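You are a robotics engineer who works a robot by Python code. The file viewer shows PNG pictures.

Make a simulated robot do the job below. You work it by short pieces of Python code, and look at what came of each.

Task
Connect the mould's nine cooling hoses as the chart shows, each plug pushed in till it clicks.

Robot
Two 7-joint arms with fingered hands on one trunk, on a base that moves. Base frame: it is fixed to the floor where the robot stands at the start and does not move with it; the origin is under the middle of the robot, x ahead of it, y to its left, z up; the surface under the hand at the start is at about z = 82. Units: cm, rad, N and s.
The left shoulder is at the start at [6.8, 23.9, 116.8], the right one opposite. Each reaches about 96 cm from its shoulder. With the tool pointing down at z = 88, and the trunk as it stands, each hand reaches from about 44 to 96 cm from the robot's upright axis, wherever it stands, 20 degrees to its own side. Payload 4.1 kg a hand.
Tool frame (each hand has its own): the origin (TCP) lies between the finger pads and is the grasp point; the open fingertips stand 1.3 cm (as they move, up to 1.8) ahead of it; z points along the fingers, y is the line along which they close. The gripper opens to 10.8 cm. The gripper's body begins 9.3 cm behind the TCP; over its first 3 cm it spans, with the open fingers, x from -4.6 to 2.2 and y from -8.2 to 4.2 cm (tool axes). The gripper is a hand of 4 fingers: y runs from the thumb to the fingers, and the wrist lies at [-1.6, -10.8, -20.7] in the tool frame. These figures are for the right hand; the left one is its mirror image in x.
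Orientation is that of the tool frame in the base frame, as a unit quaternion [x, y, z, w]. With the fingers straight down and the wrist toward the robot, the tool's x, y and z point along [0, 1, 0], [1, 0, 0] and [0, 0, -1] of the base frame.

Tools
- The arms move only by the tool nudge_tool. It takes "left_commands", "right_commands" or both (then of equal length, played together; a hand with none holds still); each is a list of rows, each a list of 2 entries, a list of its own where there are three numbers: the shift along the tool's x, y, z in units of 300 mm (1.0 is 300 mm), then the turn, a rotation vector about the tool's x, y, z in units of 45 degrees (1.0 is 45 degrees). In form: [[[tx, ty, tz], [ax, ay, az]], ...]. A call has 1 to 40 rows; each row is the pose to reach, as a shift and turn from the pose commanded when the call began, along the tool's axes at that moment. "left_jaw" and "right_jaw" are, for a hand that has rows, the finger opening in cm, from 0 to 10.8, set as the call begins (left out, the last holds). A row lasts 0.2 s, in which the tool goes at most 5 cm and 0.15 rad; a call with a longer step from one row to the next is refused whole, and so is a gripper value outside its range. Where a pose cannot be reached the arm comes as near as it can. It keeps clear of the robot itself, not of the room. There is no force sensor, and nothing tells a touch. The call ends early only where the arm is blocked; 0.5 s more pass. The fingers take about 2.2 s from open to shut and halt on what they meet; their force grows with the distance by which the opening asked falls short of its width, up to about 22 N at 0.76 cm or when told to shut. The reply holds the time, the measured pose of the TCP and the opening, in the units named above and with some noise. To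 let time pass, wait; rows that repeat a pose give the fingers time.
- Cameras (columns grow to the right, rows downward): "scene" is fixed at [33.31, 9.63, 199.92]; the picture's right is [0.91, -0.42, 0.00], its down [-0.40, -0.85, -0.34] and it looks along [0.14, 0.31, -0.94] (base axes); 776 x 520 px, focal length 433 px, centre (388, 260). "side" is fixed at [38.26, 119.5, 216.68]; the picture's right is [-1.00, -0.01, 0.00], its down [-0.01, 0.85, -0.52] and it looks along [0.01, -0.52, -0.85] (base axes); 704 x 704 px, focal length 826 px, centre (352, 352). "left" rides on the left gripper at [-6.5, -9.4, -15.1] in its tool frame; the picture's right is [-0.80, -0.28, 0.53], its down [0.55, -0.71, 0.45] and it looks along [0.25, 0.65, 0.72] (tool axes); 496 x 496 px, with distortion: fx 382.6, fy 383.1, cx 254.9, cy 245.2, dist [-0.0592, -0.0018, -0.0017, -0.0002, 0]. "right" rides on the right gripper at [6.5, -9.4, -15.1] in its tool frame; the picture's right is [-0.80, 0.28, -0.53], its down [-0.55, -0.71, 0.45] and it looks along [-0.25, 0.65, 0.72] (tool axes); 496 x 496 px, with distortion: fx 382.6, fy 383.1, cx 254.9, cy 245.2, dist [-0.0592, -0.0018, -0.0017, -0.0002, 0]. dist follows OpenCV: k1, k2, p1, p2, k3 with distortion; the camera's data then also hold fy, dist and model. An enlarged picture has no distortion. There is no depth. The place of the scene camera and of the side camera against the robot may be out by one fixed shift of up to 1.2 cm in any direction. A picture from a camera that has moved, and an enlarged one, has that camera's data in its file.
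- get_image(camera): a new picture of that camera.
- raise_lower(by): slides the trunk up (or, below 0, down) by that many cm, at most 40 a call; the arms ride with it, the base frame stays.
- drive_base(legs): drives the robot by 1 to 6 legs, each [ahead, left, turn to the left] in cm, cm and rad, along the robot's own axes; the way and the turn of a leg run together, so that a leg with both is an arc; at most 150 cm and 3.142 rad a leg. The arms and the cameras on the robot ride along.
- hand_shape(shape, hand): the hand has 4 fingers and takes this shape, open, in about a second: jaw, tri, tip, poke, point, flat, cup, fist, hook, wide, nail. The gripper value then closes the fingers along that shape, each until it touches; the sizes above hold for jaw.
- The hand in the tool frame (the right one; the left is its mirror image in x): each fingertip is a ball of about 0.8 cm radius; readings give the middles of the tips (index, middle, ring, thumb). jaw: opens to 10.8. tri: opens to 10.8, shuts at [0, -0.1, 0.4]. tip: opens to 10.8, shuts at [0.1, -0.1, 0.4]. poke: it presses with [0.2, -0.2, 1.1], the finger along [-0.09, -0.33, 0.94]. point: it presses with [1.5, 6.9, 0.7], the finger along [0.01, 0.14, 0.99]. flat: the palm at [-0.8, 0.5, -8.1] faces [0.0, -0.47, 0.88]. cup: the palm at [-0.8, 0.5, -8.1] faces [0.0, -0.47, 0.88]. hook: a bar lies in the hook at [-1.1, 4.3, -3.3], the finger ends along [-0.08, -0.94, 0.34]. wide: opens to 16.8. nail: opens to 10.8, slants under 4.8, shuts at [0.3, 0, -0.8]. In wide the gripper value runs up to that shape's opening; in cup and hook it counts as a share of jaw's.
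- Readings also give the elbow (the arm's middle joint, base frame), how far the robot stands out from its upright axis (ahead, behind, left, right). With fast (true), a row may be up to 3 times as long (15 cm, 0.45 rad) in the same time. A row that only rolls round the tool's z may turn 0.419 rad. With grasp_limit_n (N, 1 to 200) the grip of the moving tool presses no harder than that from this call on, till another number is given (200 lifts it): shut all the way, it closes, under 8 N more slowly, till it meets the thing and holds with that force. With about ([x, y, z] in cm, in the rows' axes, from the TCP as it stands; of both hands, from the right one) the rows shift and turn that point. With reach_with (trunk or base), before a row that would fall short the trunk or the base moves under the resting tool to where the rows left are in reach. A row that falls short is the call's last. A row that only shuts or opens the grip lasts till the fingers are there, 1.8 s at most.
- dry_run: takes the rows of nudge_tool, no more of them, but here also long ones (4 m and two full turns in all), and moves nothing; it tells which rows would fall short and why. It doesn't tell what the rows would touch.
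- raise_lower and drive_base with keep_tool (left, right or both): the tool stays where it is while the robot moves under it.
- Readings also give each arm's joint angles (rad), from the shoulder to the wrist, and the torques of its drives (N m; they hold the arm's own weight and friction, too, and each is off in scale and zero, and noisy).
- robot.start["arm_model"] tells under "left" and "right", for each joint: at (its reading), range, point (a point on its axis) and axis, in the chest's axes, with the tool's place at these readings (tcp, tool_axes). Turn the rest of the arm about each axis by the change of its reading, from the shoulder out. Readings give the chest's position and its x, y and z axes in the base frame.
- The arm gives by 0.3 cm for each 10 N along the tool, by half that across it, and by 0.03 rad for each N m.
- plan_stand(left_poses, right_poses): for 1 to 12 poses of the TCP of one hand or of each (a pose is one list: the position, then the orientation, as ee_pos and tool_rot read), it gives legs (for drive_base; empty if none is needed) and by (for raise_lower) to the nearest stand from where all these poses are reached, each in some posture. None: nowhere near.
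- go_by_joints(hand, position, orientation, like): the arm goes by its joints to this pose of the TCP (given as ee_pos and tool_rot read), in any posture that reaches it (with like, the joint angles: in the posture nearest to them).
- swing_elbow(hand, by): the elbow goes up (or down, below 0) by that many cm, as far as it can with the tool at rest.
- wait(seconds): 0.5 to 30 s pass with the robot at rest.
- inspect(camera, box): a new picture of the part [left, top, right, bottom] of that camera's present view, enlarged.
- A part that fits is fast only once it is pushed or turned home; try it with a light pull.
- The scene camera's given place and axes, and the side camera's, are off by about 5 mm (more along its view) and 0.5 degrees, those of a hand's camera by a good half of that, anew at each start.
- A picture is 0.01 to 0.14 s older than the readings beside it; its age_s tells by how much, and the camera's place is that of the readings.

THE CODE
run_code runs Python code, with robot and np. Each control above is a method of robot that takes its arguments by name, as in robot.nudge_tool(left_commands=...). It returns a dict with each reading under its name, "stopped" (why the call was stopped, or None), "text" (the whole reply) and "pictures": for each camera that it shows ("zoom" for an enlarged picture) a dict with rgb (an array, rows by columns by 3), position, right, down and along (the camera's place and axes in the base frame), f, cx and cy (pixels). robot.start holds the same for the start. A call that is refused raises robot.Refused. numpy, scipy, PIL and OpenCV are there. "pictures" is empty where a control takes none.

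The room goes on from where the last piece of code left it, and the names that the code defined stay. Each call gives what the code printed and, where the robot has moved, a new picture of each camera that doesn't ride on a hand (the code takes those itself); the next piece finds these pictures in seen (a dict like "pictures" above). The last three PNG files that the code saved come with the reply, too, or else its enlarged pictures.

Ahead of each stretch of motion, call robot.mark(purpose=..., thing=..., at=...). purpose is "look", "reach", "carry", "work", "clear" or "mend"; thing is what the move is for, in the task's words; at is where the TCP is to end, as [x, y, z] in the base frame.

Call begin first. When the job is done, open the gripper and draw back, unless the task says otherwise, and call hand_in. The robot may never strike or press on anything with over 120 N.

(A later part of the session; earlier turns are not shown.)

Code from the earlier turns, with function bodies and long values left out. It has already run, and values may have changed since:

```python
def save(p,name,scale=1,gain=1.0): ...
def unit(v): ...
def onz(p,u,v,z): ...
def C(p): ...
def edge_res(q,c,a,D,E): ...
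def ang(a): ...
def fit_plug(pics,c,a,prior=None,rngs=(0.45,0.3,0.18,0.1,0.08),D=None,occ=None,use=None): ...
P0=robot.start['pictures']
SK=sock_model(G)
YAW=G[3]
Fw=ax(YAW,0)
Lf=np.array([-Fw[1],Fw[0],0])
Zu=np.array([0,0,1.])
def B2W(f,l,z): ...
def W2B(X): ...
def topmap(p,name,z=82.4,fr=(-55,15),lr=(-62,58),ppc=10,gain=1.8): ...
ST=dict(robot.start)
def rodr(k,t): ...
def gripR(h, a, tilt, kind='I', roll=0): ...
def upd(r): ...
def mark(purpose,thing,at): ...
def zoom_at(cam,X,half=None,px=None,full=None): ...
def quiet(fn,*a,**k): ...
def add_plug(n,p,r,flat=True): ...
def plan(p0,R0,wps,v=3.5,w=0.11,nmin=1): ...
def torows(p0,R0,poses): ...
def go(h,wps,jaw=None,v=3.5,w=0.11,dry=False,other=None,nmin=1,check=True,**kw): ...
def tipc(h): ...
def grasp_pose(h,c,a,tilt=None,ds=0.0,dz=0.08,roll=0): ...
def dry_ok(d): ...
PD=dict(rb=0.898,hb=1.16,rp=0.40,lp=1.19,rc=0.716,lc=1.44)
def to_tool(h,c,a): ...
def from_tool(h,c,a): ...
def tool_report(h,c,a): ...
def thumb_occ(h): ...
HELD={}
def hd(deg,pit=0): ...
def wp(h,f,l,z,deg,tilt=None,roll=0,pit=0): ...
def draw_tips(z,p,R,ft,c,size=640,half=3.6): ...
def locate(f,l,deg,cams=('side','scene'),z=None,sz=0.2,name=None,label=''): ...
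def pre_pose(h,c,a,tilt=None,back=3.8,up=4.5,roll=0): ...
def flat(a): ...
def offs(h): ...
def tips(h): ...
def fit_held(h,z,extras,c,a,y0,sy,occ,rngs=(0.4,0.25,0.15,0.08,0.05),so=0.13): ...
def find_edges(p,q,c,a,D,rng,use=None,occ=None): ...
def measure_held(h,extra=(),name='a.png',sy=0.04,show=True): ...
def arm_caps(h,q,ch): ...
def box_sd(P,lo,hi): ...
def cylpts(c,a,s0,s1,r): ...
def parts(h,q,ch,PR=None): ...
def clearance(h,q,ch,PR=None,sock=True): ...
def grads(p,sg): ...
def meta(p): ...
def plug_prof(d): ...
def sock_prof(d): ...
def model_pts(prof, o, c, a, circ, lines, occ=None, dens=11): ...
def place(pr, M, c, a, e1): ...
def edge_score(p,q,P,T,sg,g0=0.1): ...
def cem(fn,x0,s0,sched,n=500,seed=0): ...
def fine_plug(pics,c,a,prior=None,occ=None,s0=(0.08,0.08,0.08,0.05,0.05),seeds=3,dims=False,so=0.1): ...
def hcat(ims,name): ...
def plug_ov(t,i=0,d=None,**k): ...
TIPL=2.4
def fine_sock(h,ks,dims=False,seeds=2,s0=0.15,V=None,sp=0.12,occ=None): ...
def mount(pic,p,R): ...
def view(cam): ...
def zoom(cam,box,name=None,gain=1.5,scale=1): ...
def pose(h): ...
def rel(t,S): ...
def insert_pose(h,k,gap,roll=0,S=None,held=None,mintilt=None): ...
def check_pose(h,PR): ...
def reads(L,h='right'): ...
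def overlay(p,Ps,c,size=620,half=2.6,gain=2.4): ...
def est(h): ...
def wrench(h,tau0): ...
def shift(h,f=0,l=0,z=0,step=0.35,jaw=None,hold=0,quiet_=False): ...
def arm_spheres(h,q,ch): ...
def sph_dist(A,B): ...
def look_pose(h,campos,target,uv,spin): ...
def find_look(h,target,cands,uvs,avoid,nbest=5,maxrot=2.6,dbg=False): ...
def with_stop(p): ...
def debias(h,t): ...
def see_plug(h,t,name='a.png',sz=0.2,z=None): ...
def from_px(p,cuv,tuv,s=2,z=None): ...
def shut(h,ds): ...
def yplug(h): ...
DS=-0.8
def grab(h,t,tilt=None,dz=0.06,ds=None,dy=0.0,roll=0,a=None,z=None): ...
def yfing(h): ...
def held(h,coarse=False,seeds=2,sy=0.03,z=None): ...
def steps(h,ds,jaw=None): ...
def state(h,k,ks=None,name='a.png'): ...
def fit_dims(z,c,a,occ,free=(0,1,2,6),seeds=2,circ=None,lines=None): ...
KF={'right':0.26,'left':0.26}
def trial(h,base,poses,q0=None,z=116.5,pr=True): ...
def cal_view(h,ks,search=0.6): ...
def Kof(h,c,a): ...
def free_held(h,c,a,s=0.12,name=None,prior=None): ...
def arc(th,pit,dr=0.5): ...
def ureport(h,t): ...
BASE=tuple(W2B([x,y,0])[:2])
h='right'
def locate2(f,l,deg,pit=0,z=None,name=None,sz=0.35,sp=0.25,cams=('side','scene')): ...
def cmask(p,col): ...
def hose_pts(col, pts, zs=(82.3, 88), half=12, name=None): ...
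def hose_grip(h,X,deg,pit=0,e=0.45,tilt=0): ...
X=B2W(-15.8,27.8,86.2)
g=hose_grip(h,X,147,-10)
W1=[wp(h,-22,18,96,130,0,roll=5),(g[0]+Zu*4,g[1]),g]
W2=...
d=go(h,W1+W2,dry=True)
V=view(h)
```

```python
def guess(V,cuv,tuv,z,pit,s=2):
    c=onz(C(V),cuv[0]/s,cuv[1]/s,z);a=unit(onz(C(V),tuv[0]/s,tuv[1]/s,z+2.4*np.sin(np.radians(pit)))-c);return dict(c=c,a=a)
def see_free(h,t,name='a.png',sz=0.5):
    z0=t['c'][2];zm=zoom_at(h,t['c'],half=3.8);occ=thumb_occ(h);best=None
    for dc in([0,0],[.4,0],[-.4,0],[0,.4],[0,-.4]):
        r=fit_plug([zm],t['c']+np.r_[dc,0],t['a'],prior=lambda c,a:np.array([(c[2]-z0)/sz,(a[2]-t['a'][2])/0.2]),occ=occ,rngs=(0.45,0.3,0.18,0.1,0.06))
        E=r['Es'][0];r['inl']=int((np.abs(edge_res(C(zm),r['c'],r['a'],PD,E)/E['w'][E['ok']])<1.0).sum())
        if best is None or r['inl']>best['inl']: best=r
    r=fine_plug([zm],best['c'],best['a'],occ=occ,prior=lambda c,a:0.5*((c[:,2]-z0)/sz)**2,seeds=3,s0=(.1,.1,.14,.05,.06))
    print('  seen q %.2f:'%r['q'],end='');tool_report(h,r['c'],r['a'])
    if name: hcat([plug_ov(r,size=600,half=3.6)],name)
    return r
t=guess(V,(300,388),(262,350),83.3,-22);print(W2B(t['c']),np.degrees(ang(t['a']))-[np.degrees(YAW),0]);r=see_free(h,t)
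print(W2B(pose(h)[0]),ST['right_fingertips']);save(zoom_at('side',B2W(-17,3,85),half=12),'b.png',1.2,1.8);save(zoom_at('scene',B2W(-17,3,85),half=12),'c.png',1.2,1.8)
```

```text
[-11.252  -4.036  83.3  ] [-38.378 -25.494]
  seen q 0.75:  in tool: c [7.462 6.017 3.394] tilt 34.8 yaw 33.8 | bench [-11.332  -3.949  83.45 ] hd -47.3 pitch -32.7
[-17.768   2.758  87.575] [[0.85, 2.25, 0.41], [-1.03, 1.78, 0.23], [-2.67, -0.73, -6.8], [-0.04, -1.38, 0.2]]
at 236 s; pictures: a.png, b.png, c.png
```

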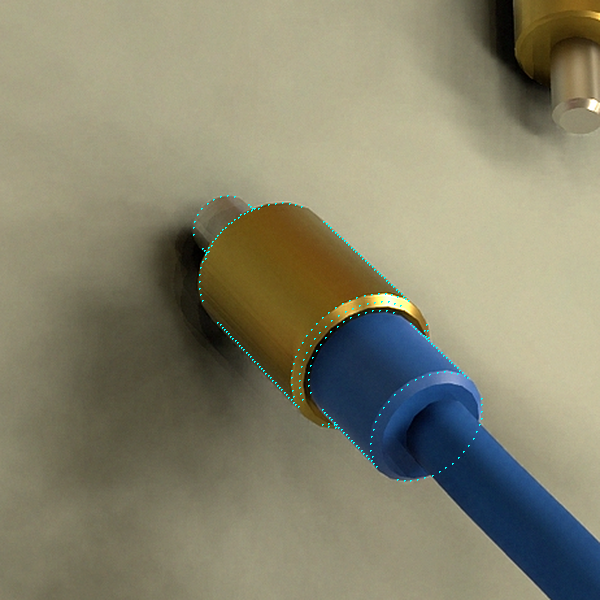

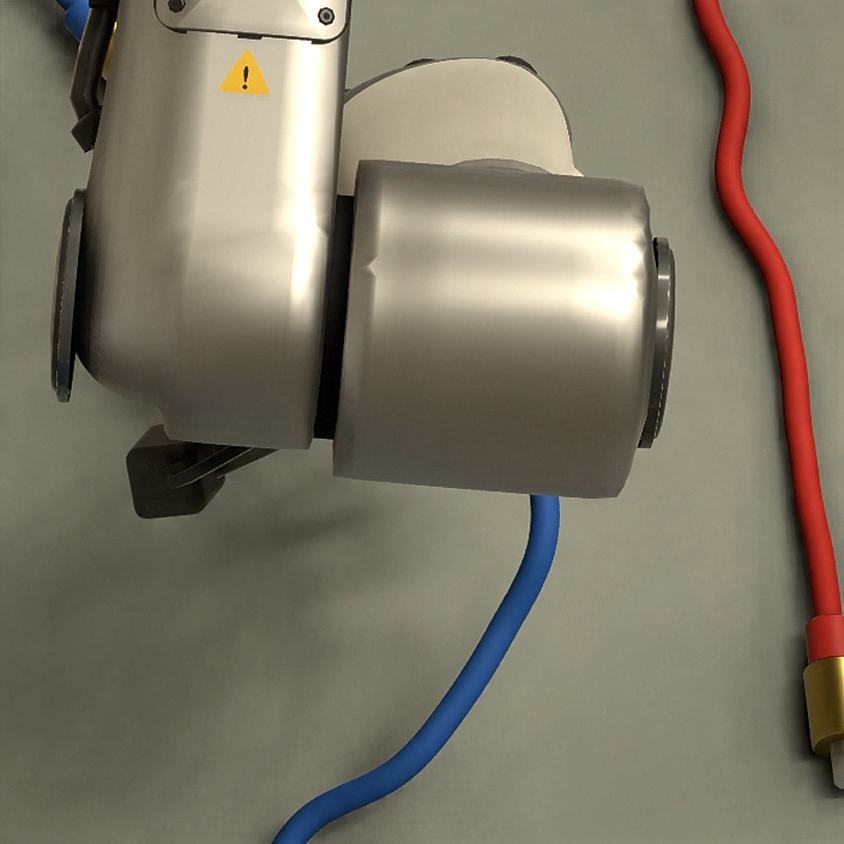

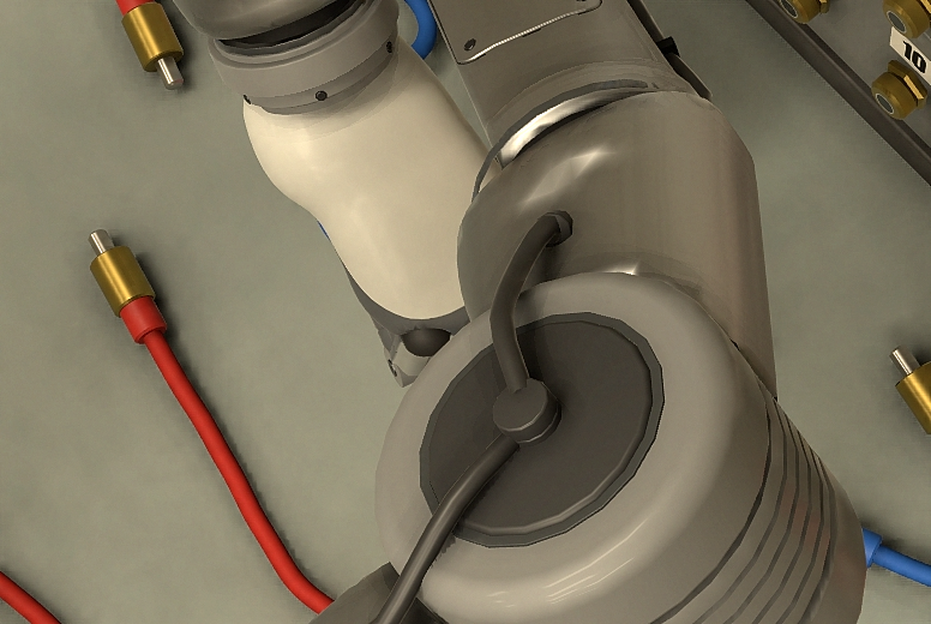

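```python
mark('clear','blue hose',B2W(-27,-27,106))
steps(h,[(0,0,0),(0,-0.3,0),(-0.3,-0.6,0.6),(-0.8,-0.8,3)],jaw=5.5)
go(h,[wp(h,-21,-3,99,15,5),wp(h,-27,-27,106,85,8)],v=4.5,w=0.13)
P0['scene']=view('scene');P0['side']=view('side');topmap(zoom('side',[150,130,620,700]),'c.png');topmap(view('scene'),'b.png')
save(zoom_at('scene',B2W(-14,4,83),half=14),'a.png',1.3,1.6)
```

```text
steps to [-0.8 -0.8  3. ] went [-0.92  -0.765  2.984] force change [-0.8 -0.3  1.3] w 4.68
right n=15 at [-27.121 -27.12  105.96 ] err [-0.121 -0.12  -0.04 ] rot [ 0.006  0.    -0.007] w 5.43
at 242 s; pictures: scene, side, c.png, b.png, a.png
```

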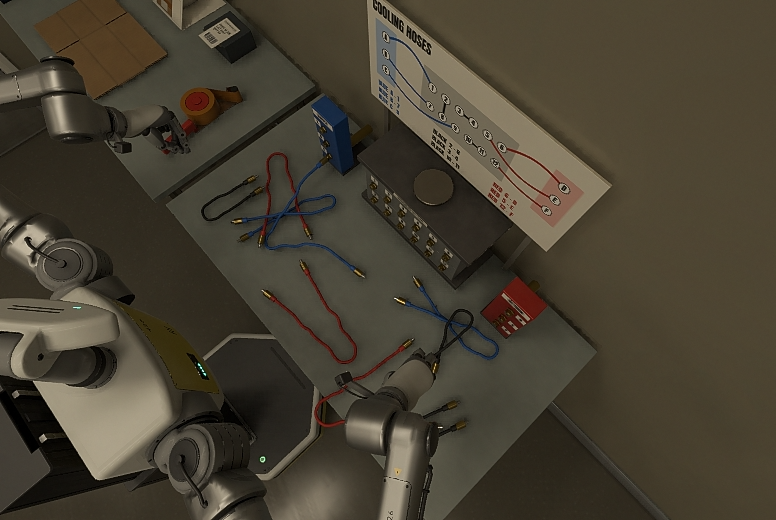

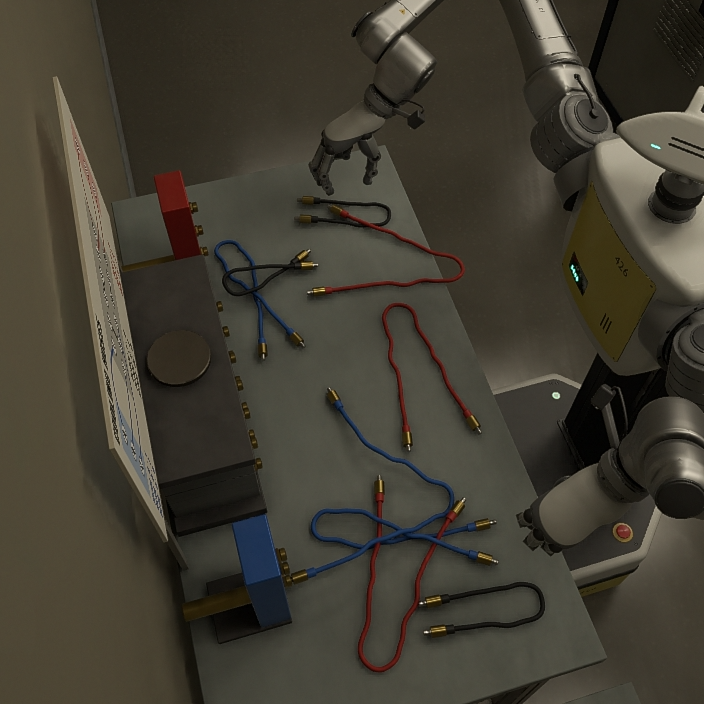

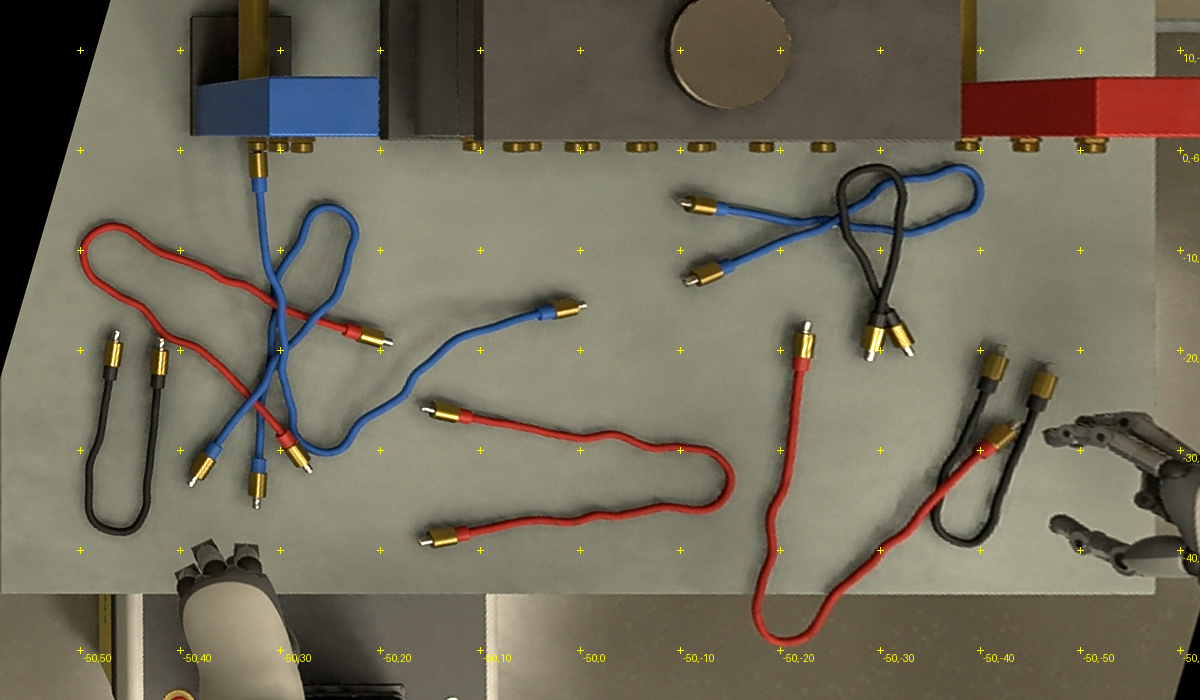

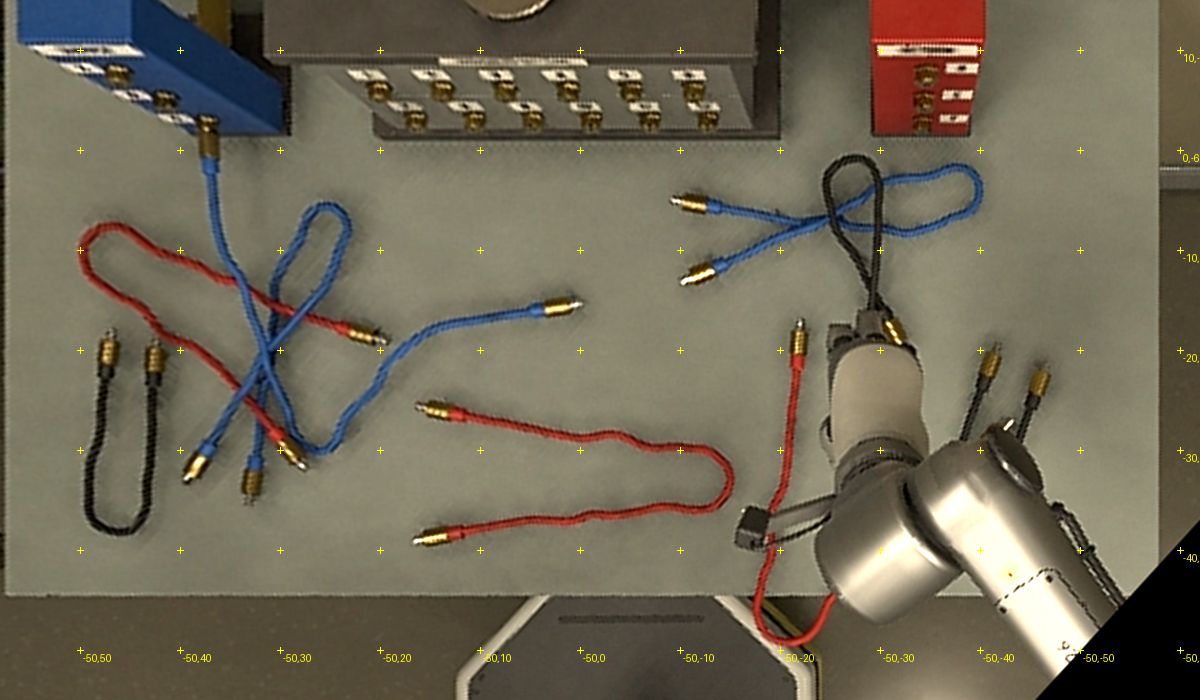

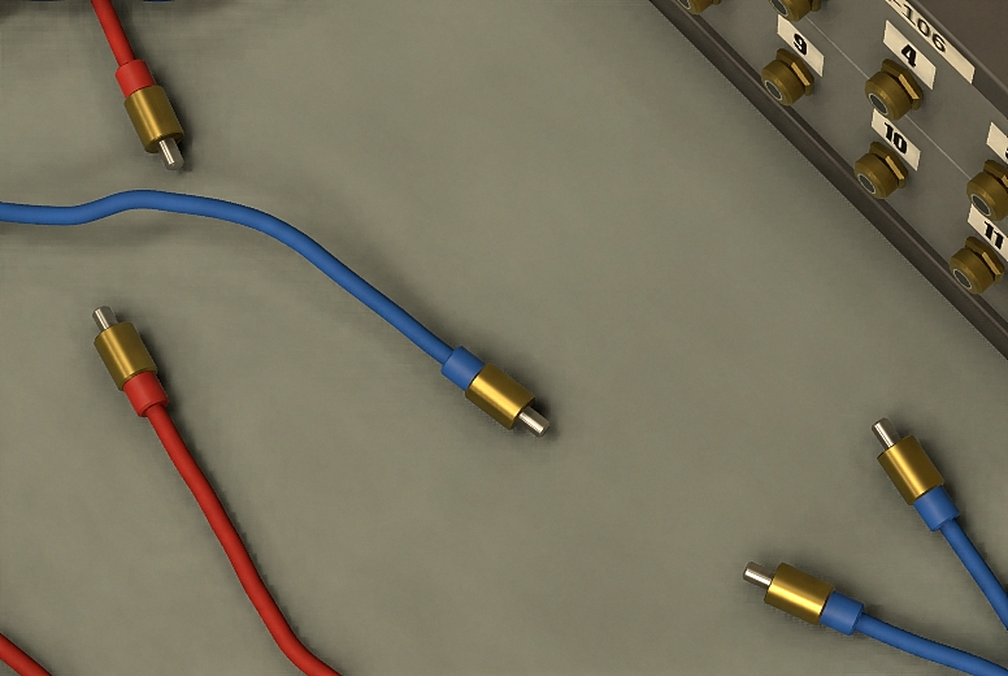

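```python
def SX(h): return 1 if h=='right' else -1
def target(h,k,gap,roll=0,pit=0,S=None,yaw=0,off=(0,0)):
    ct,at=HELD[h];S=SK[k] if S is None else S;A=hd(yaw,pit)
    R=gripR(h,A,np.arctan2(at[2],at[0]*SX(h)),roll=np.radians(roll)*SX(h));v=np.cross(R@at,A);s=np.linalg.norm(v)
    if s>1e-9: R=rodr(v/s,np.arctan2(s,(R@at)@A))@R
    return S-Fw*gap+Lf*off[0]+Zu*off[1]-R@(ct+at*TIPL),R
def in_hand(h,sy=0.07,s=0.1,wide=False):
    c,a=from_tool(h,*HELD[h]);p,R=pose(h);y0,x0=yfing(h);zz=zoom_at(h,c+a*0.2,half=3.0);occ=thumb_occ(h)
    def K(c,a):
        ct=(c-p)@R;at=a@R;return ct[...,1]+(x0-ct[...,0])*at[...,1]/at[...,0]-y0
    pr=lambda c,a:0.5*((K(c,a)-KF[h])/sy)**2*3
    t=fine_plug([zz],c,a,occ=occ,prior=pr,seeds=1,s0=(s,s,s,.04,.04))
    if t['q']<0.7 or wide:
        for w,n in((1.5,2),(2.5,3)):
            t2=fine_plug([zz],c,a,occ=occ,prior=pr,seeds=n,s0=np.array([s,s,s,.04,.04])*w)
            if t2['q']>t['q']: t=t2
            if t['q']>0.7: break
    t['K']=K(t['c'],t['a']);t['ov']=plug_ov(t,size=500,half=3)
    print('  t %.1f held q %.2f K %.2f w %.2f'%(ST['time_s'],t['q'],t['K'],ST[h+'_gripper_width']),end='');t['H']=tool_report(h,t['c'],t['a'])
    if t['q']>0.55: HELD[h]=t['H']
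    return t
def measure(h,ks,name='a.png'):
    so=fine_sock(h,ks,seeds=1);t=in_hand(h);tip=rel(t,so['S']);hcat([t['ov']]+so['ims'],name)
    return dict(t=t,S=so['S'],tip=np.array([tip@Fw,tip@Lf,tip[2]]),so=so)
def take(h,r,tilt,ds=-0.75,z=83.1,dy=None,roll=0,a=None):
    a=flat(r['a']) if a is None else a;g,R=grasp_pose(h,r['c'],a,np.radians(tilt),ds=ds,roll=np.radians(roll));g=g+R[:,1]*({'left':0.1,'right':-0.1}[h] if dy is None else dy);g[2]=z
    tau0=np.array(ST[h+'_joint torques'])
    go(h,[(g-a*0.3+Zu*2.0,R),(g+Zu*0.5,R),(g,R)],v=2.0,check=False)
    upd(robot.nudge_tool(**{h+'_commands':[[[0,0,0],[0,0,0]]]*4,h+'_jaw':0}))
    print('  shut: force',wrench(h,tau0).round(1),ST[h+'_fingertips'])
    ct,at=to_tool(h,r['c'],r['a']);HELD[h]=(ct,at);y0,x0=yfing(h);ct=ct.copy();ct[1]=y0+KF[h];HELD[h]=(ct,at)
    return in_hand(h,s=0.15)
h='left'
t=locate2(-15.7,1.5,-80,-8,83.0,name='a.png')
HELD[h]=(np.array([-0.75,-0.2,0.3]),unit(np.array([-np.cos(0.22),0,np.sin(0.22)])))
a=flat(t['a']);g=grasp_pose(h,t['c'],a,np.radians(4),ds=DS)
Wp=[wp(h,-22,16,102,-76,5),pre_pose(h,t['c'],a,np.radians(4),back=2.8,up=4.2),g,wp(h,-14,2,88,-55,12,pit=8),target(h,'9',2.5,15,12),target(h,'9',0.3,15,4),target(h,'9',-1.2,15,0)]
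trial(h,BASE,Wp);go(h,Wp,dry=True);
```

```text
[-15.737   2.09   82.957] hd -78.9 pitch -4.0 inl 112 [79, 94]
  [-22.  16. 102.] err 0.000 mg 0.30 worst 0.001 0.11 [ 1.8  1.  -1.5  2.2 -1.9  1.5 -1.2] elbow [-31.  48. 133.] 
  [-16.3   4.9  87.6] err 0.000 mg 0.68 worst 0.000 0.33 [ 1.8  0.5 -1.8  1.8 -2.1  1.2 -1. ] elbow [-25.  33. 127.] 
  [-15.9   2.9  83.4] err 0.000 mg 0.71 worst 0.000 0.69 [ 1.7  0.4 -1.8  1.7 -2.2  1.2 -1. ] elbow [-24.  30. 124.] hand:bench 3.2
  [-14.   2.  88.] err 0.000 mg 0.70 worst 0.000 0.70 [ 1.8  0.4 -1.8  1.8 -2.1  1.3 -0.5] elbow [-25.  29. 127.] 
  [-5.6  3.  88.4] err 0.000 mg 0.60 worst 0.000 0.60 [ 1.8  0.3 -1.8  1.3 -1.7  1.4 -0.1] elbow [-25.  26. 124.] 
  [-3.5  3.  88.8] err 0.000 mg 0.58 worst 0.000 0.58 [ 1.7  0.3 -1.8  1.1 -1.6  1.4 -0.3] elbow [-25.  25. 123.] cam:plate 2.7 hand:s8 2.2
  [-2.  3. 89.] err 0.000 mg 0.54 worst 0.000 0.54 [ 1.7  0.2 -1.8  0.9 -1.5  1.5 -0.5] elbow [-25.  24. 122.] j7:plate 3.7 cam:ring 1.8 hand:s8 0.9
34 rows: every row is in reach
left fingertips at the last pose, as now bent (base frame): [[55.7, 52.3, 88.6], [53.8, 50.3, 89.3], [50.2, 51.4, 95.2], [54.9, 51.7, 88.9]]
at 242 s; pictures: scene, side, a.png
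```

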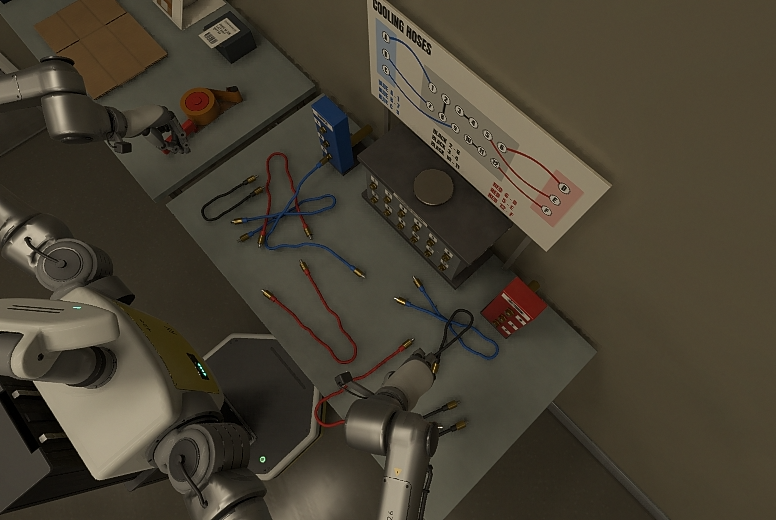

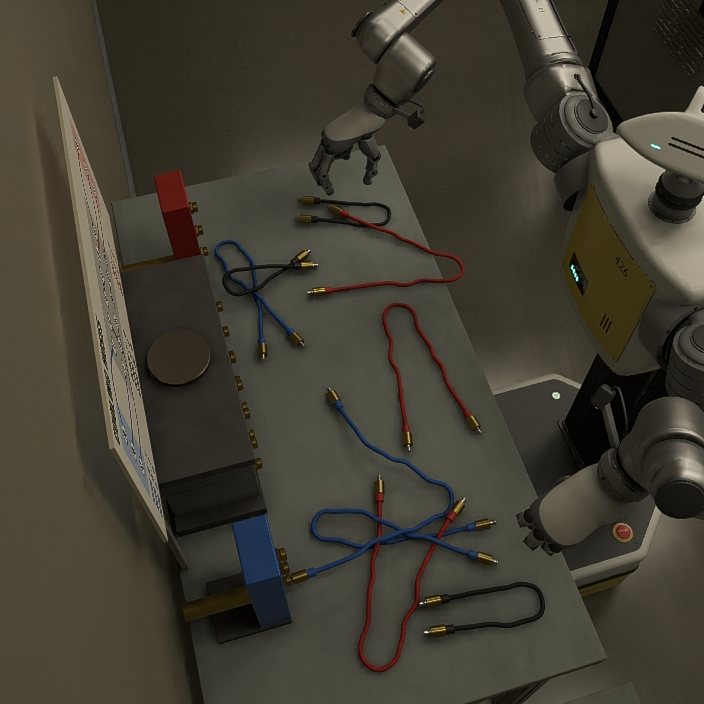

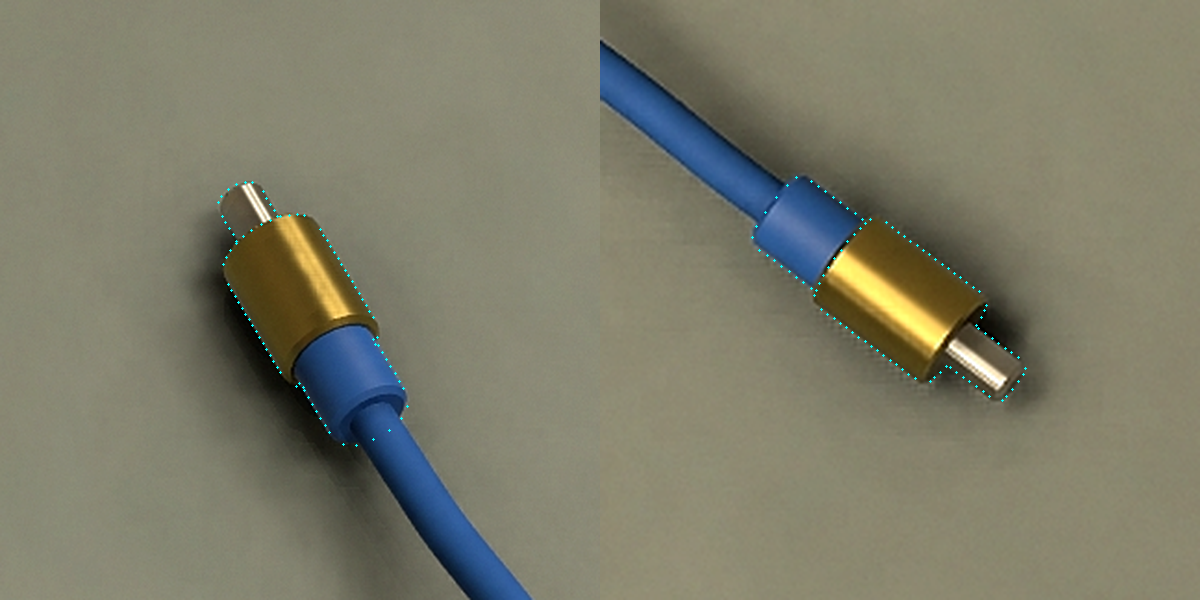

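```python
TILT=np.radians(8)
mark('reach','blue plug for 9',grasp_pose(h,t['c'],a,ds=DS)[0])
go(h,[wp(h,-22,16,100,-76,8),pre_pose(h,t['c'],a,back=2.8,up=4.2)],jaw=2.8,v=4.4,w=0.13)
r=see_free(h,t,'b.png',sz=0.25)
if r['q']>0.7:
    tt=take(h,r,8);hcat([tt['ov']],'a.png')
```

```text
left n=14 at [-16.228   4.909  87.542] err [ 0.061  0.02  -0.071] rot [ 0.001  0.006 -0.002] w 2.83
  seen q 0.80:  in tool: c [-2.133 -0.089  4.922] tilt 12.7 yaw -0.7 | bench [-15.804   2.159  82.954] hd -79.7 pitch -4.9
left n=5 at [-15.66    3.211  83.341] err [0.189 0.243 0.241] rot [ 0.002 -0.003  0.006] w 2.85
  shut: force [-1.  -1.  -3.6] [[-0.86, 1.46, 0.37], [0.88, 1.16, 0.37], [2.71, -0.78, -6.65], [0.1, -1.22, 0.17]]
  t 249.6 held q 0.79 K 0.01 w 1.41  in tool: c [-0.994 -0.004  0.248] tilt 16.7 yaw 1.5 | bench [-15.557   2.044  83.045] hd -77.8 pitch -8.6
at 250 s; pictures: scene, side, b.png, a.png
```

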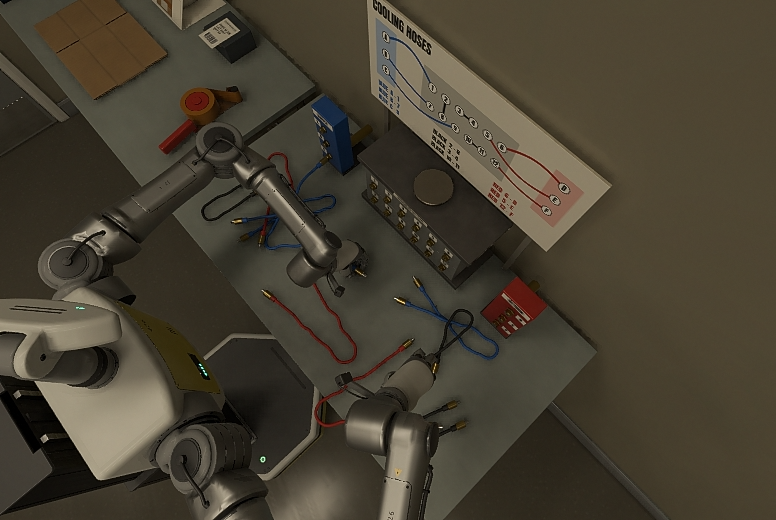

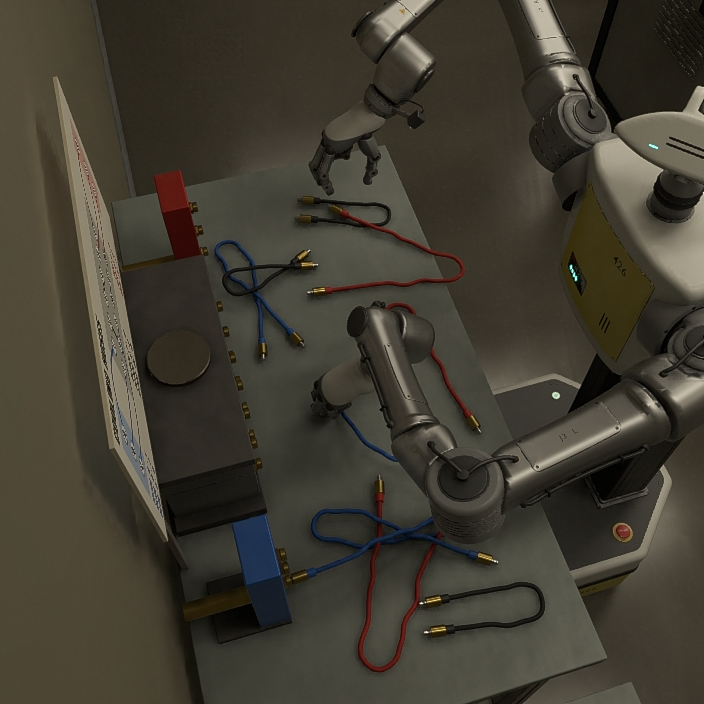

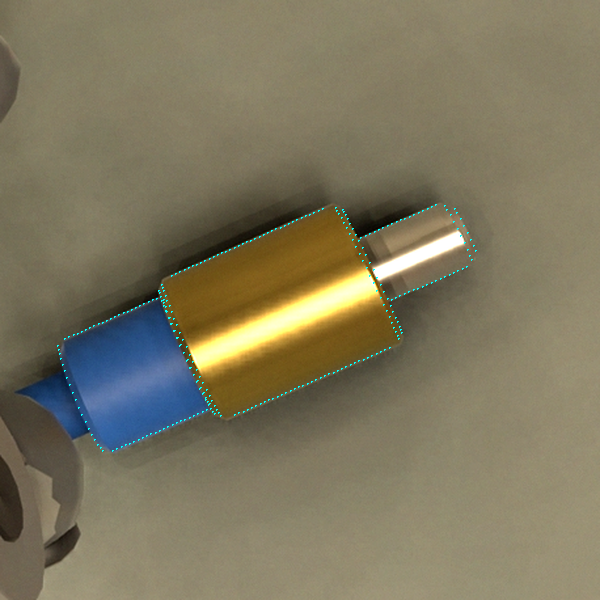

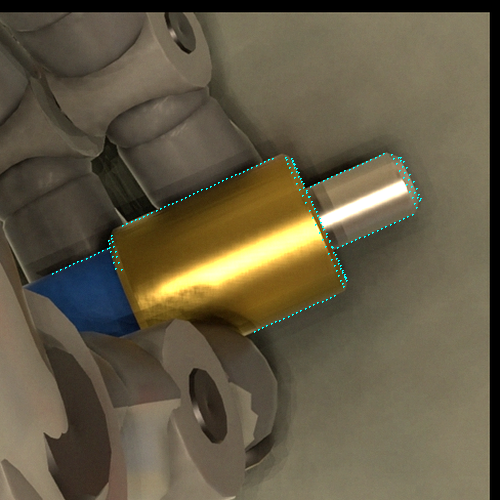

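```python
mark('carry','blue plug to 9',target(h,'9',0.3,15,4)[0])
go(h,[wp(h,-14,2,87.5,-55,16,pit=6),target(h,'9',2.5,15,8)],v=3.2,w=0.135)
m=measure(h,['9','3']);save(view(h),'b.png',2,1.6)
```

```text
left n=13 at [-5.997  2.547 88.293] err [-0.114 -0.224 -0.142] rot [ 0.004 -0.003 -0.005] w 1.42
  sock ['9', '3'] d(f,l,z) [-0.004 -0.059 -0.018]  q 0.78
  t 252.7 held q 0.76 K 0.04 w 1.42  in tool: c [-0.978 -0.084  0.299] tilt 19.7 yaw -1.2 | bench [-4.991  2.432 88.462] hd -3.7 pitch 6.0
  pin tip from the mouth: f -2.61 l -0.42 z -0.23 | yaw -3.7 pitch 6.0
at 253 s; pictures: scene, side, a.png, b.png
```

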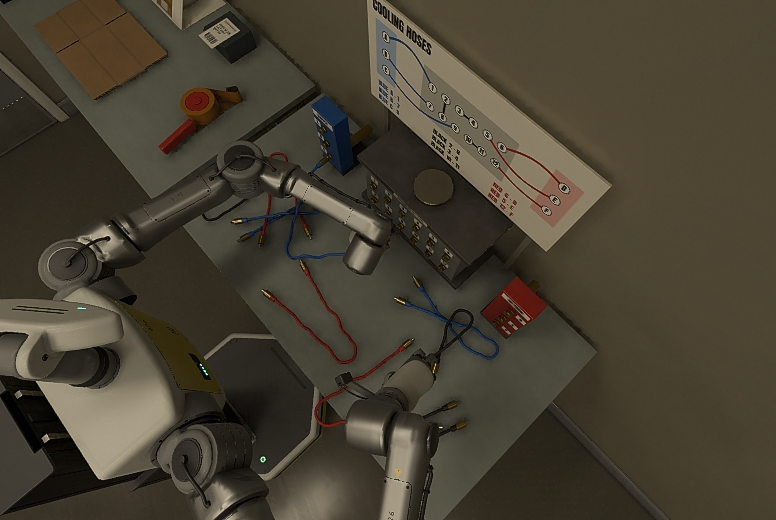

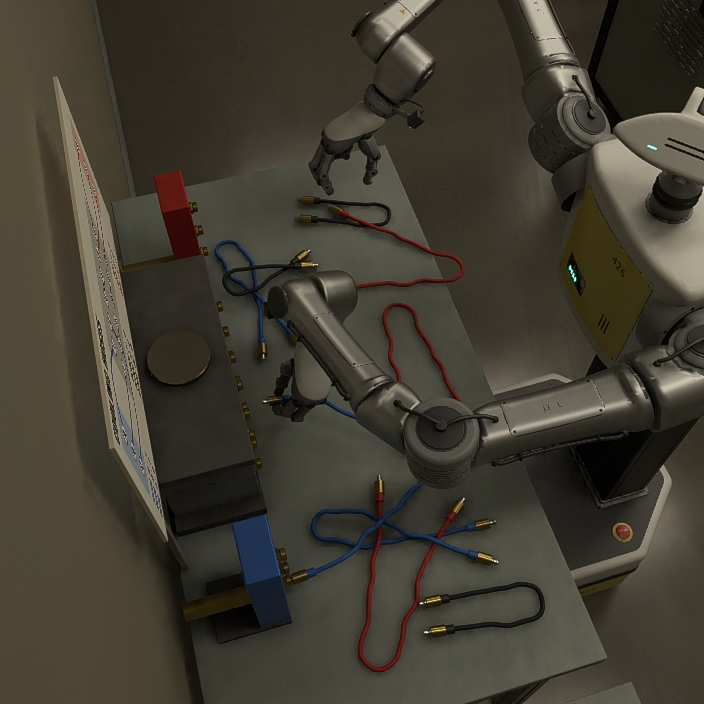

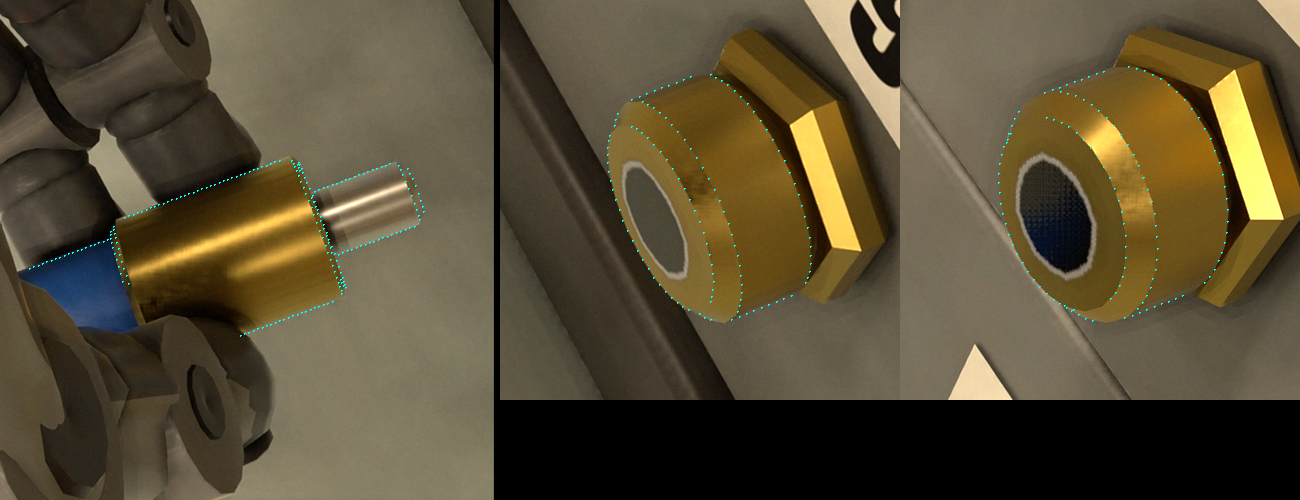

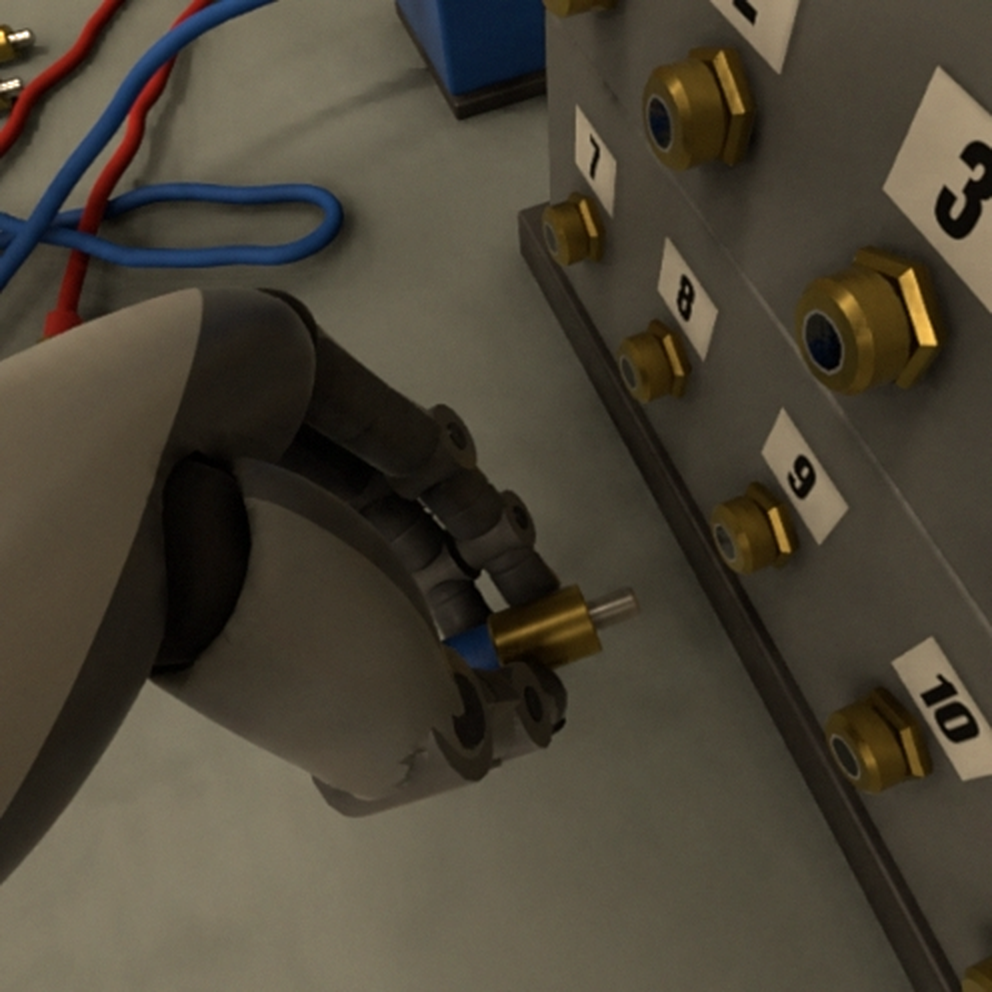

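```python
h='left'
P=target(h,'9',0.3,15,3,S=m['S'])
mark('carry','blue hose plug to socket 9',P[0])
go(h,[P],v=2.0,check=False)
m=measure(h,['9','3'])
```

```text
left n=2 at [-3.729  2.844 88.837] err [-0.009  0.101  0.132] rot [-0.001 -0.003 -0.002] w 1.28
  sock ['9', '3'] d(f,l,z) [ 0.014 -0.007  0.072]  q 0.80
  t 253.7 held q 0.77 K 0.09 w 1.28  in tool: c [-0.976 -0.159  0.34 ] tilt 21.1 yaw -2.1 | bench [-2.697  2.711 88.938] hd -1.4 pitch 2.0
  pin tip from the mouth: f -0.31 l -0.09 z -0.02 | yaw -1.4 pitch 2.0
at 254 s; pictures: scene, side, a.png
```

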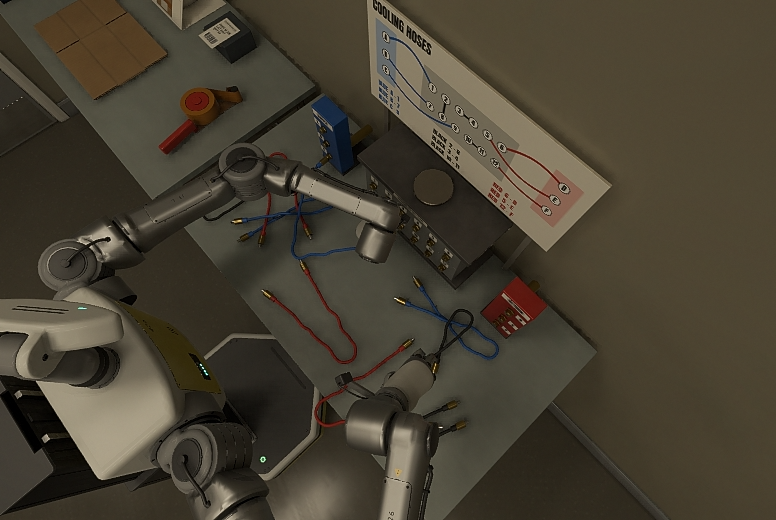

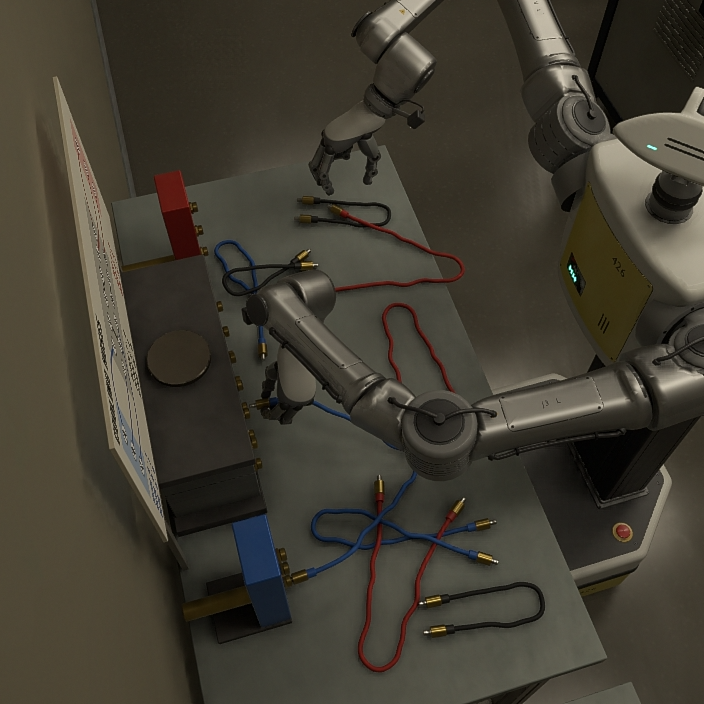

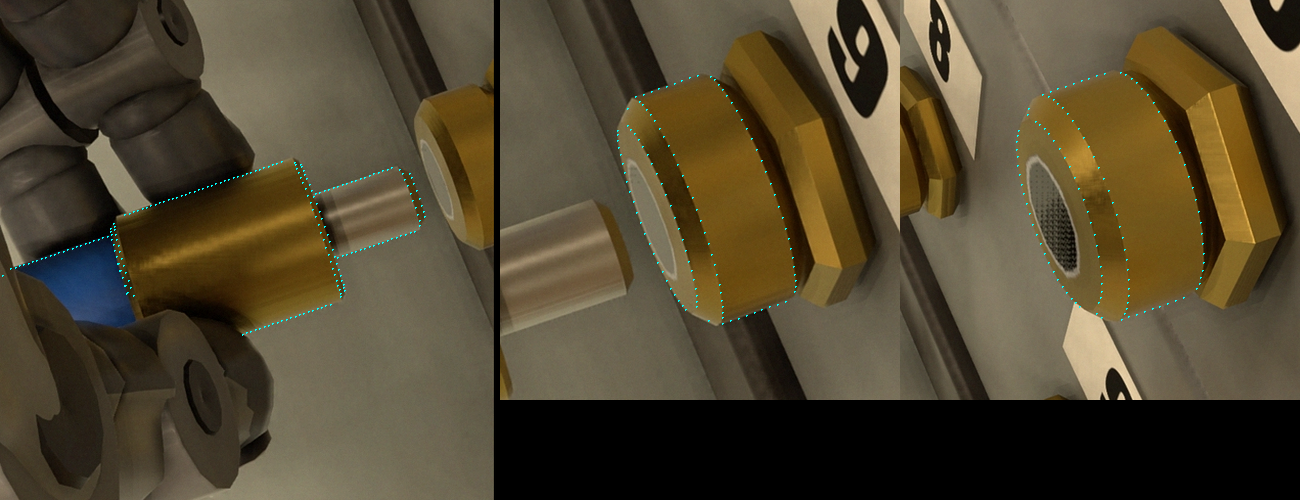

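```python
mark('work','push blue plug into socket 9',pose(h)[0]+Fw*1.5)
tau_a=np.array(ST[h+'_joint torques'])
steps(h,[(0.2,0.09,0.02),(0.5,0.09,0.02),(0.85,0.09,0.02)])
m=measure(h,['9','3'])
```

```text
steps to [0.85 0.09 0.02] went [ 0.799  0.117 -0.05 ] force change [ 4.   0.  -0.9] w 1.19
  sock ['9', '3'] d(f,l,z) [ 0.144 -0.089 -0.004]  q 0.76
  t 254.9 held q 0.69 K 0.04 w 1.19  in tool: c [-0.949 -0.186  0.261] tilt 24.0 yaw -2.1 | bench [-1.892  2.731 89.024] hd -2.3 pitch -0.7
  pin tip from the mouth: f 0.36 l -0.03 z 0.03 | yaw -2.3 pitch -0.7
at 255 s; pictures: scene, side, a.png
```

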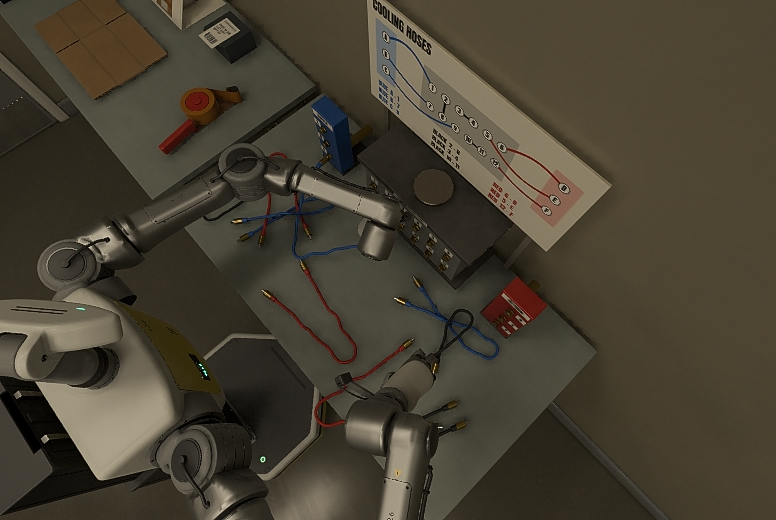

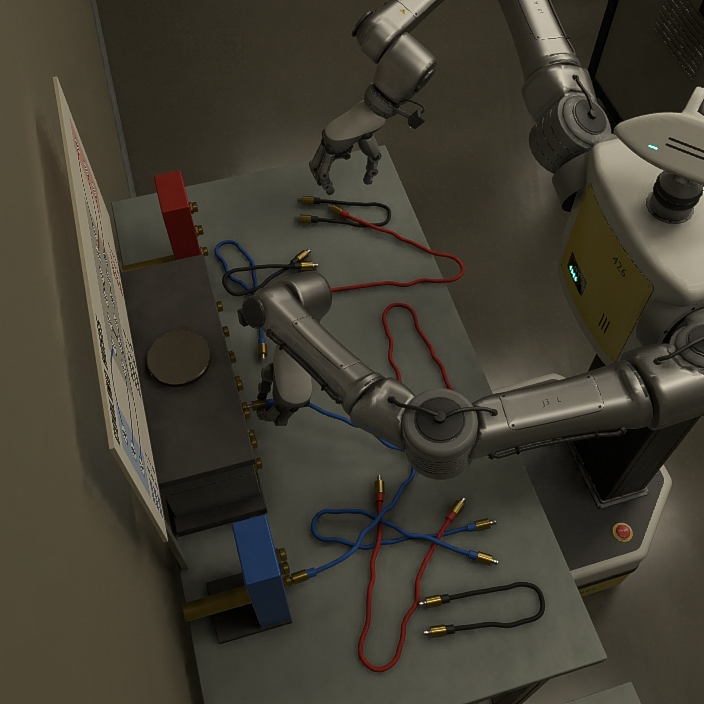

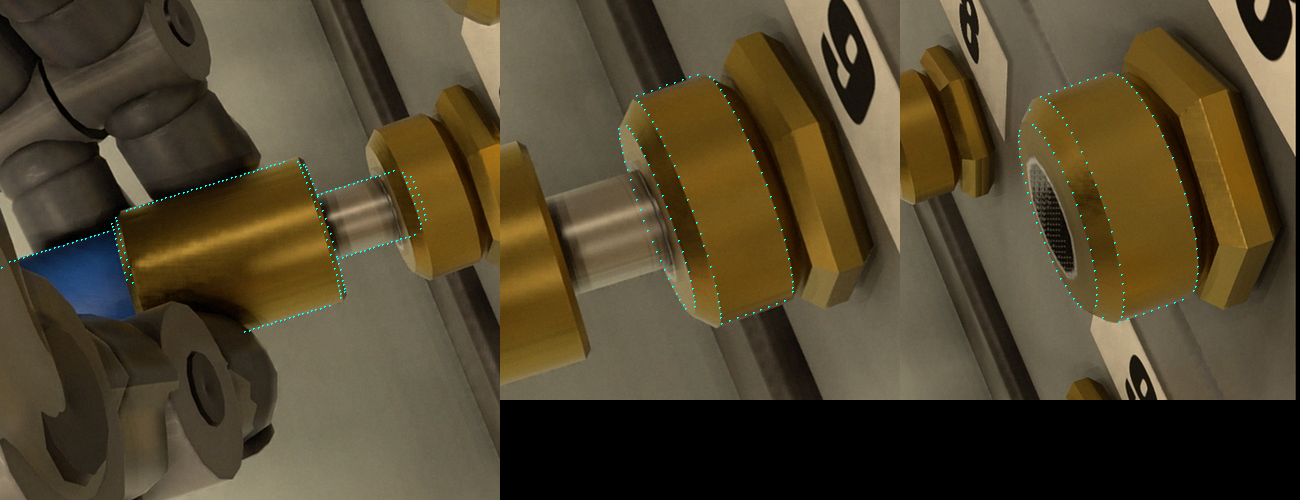

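```python
steps(h,[(0.4,0,0),(0.8,0,0),(1.2,0,0),(1.55,0,0)])
print(wrench(h,tau_a).round(1))
m=measure(h,['9','3'])
```

```text
steps to [1.55 0.   0.  ] went [ 0.887 -0.095  0.039] force change [13.1  1.9 -1.3] w 1.29
[17.   2.  -2.1]
  sock ['9', '3'] d(f,l,z) [ 0.008 -0.144 -0.103]  q 0.82
  t 256.2 held q 0.61 K -0.01 w 1.29  in tool: c [-0.845 -0.232  0.103] tilt 22.8 yaw -2.1 | bench [-1.224  2.607 89.061] hd -1.6 pitch 0.0
  pin tip from the mouth: f 1.17 l -0.07 z 0.20 | yaw -1.6 pitch 0.0
at 256 s; pictures: scene, side, a.png
```

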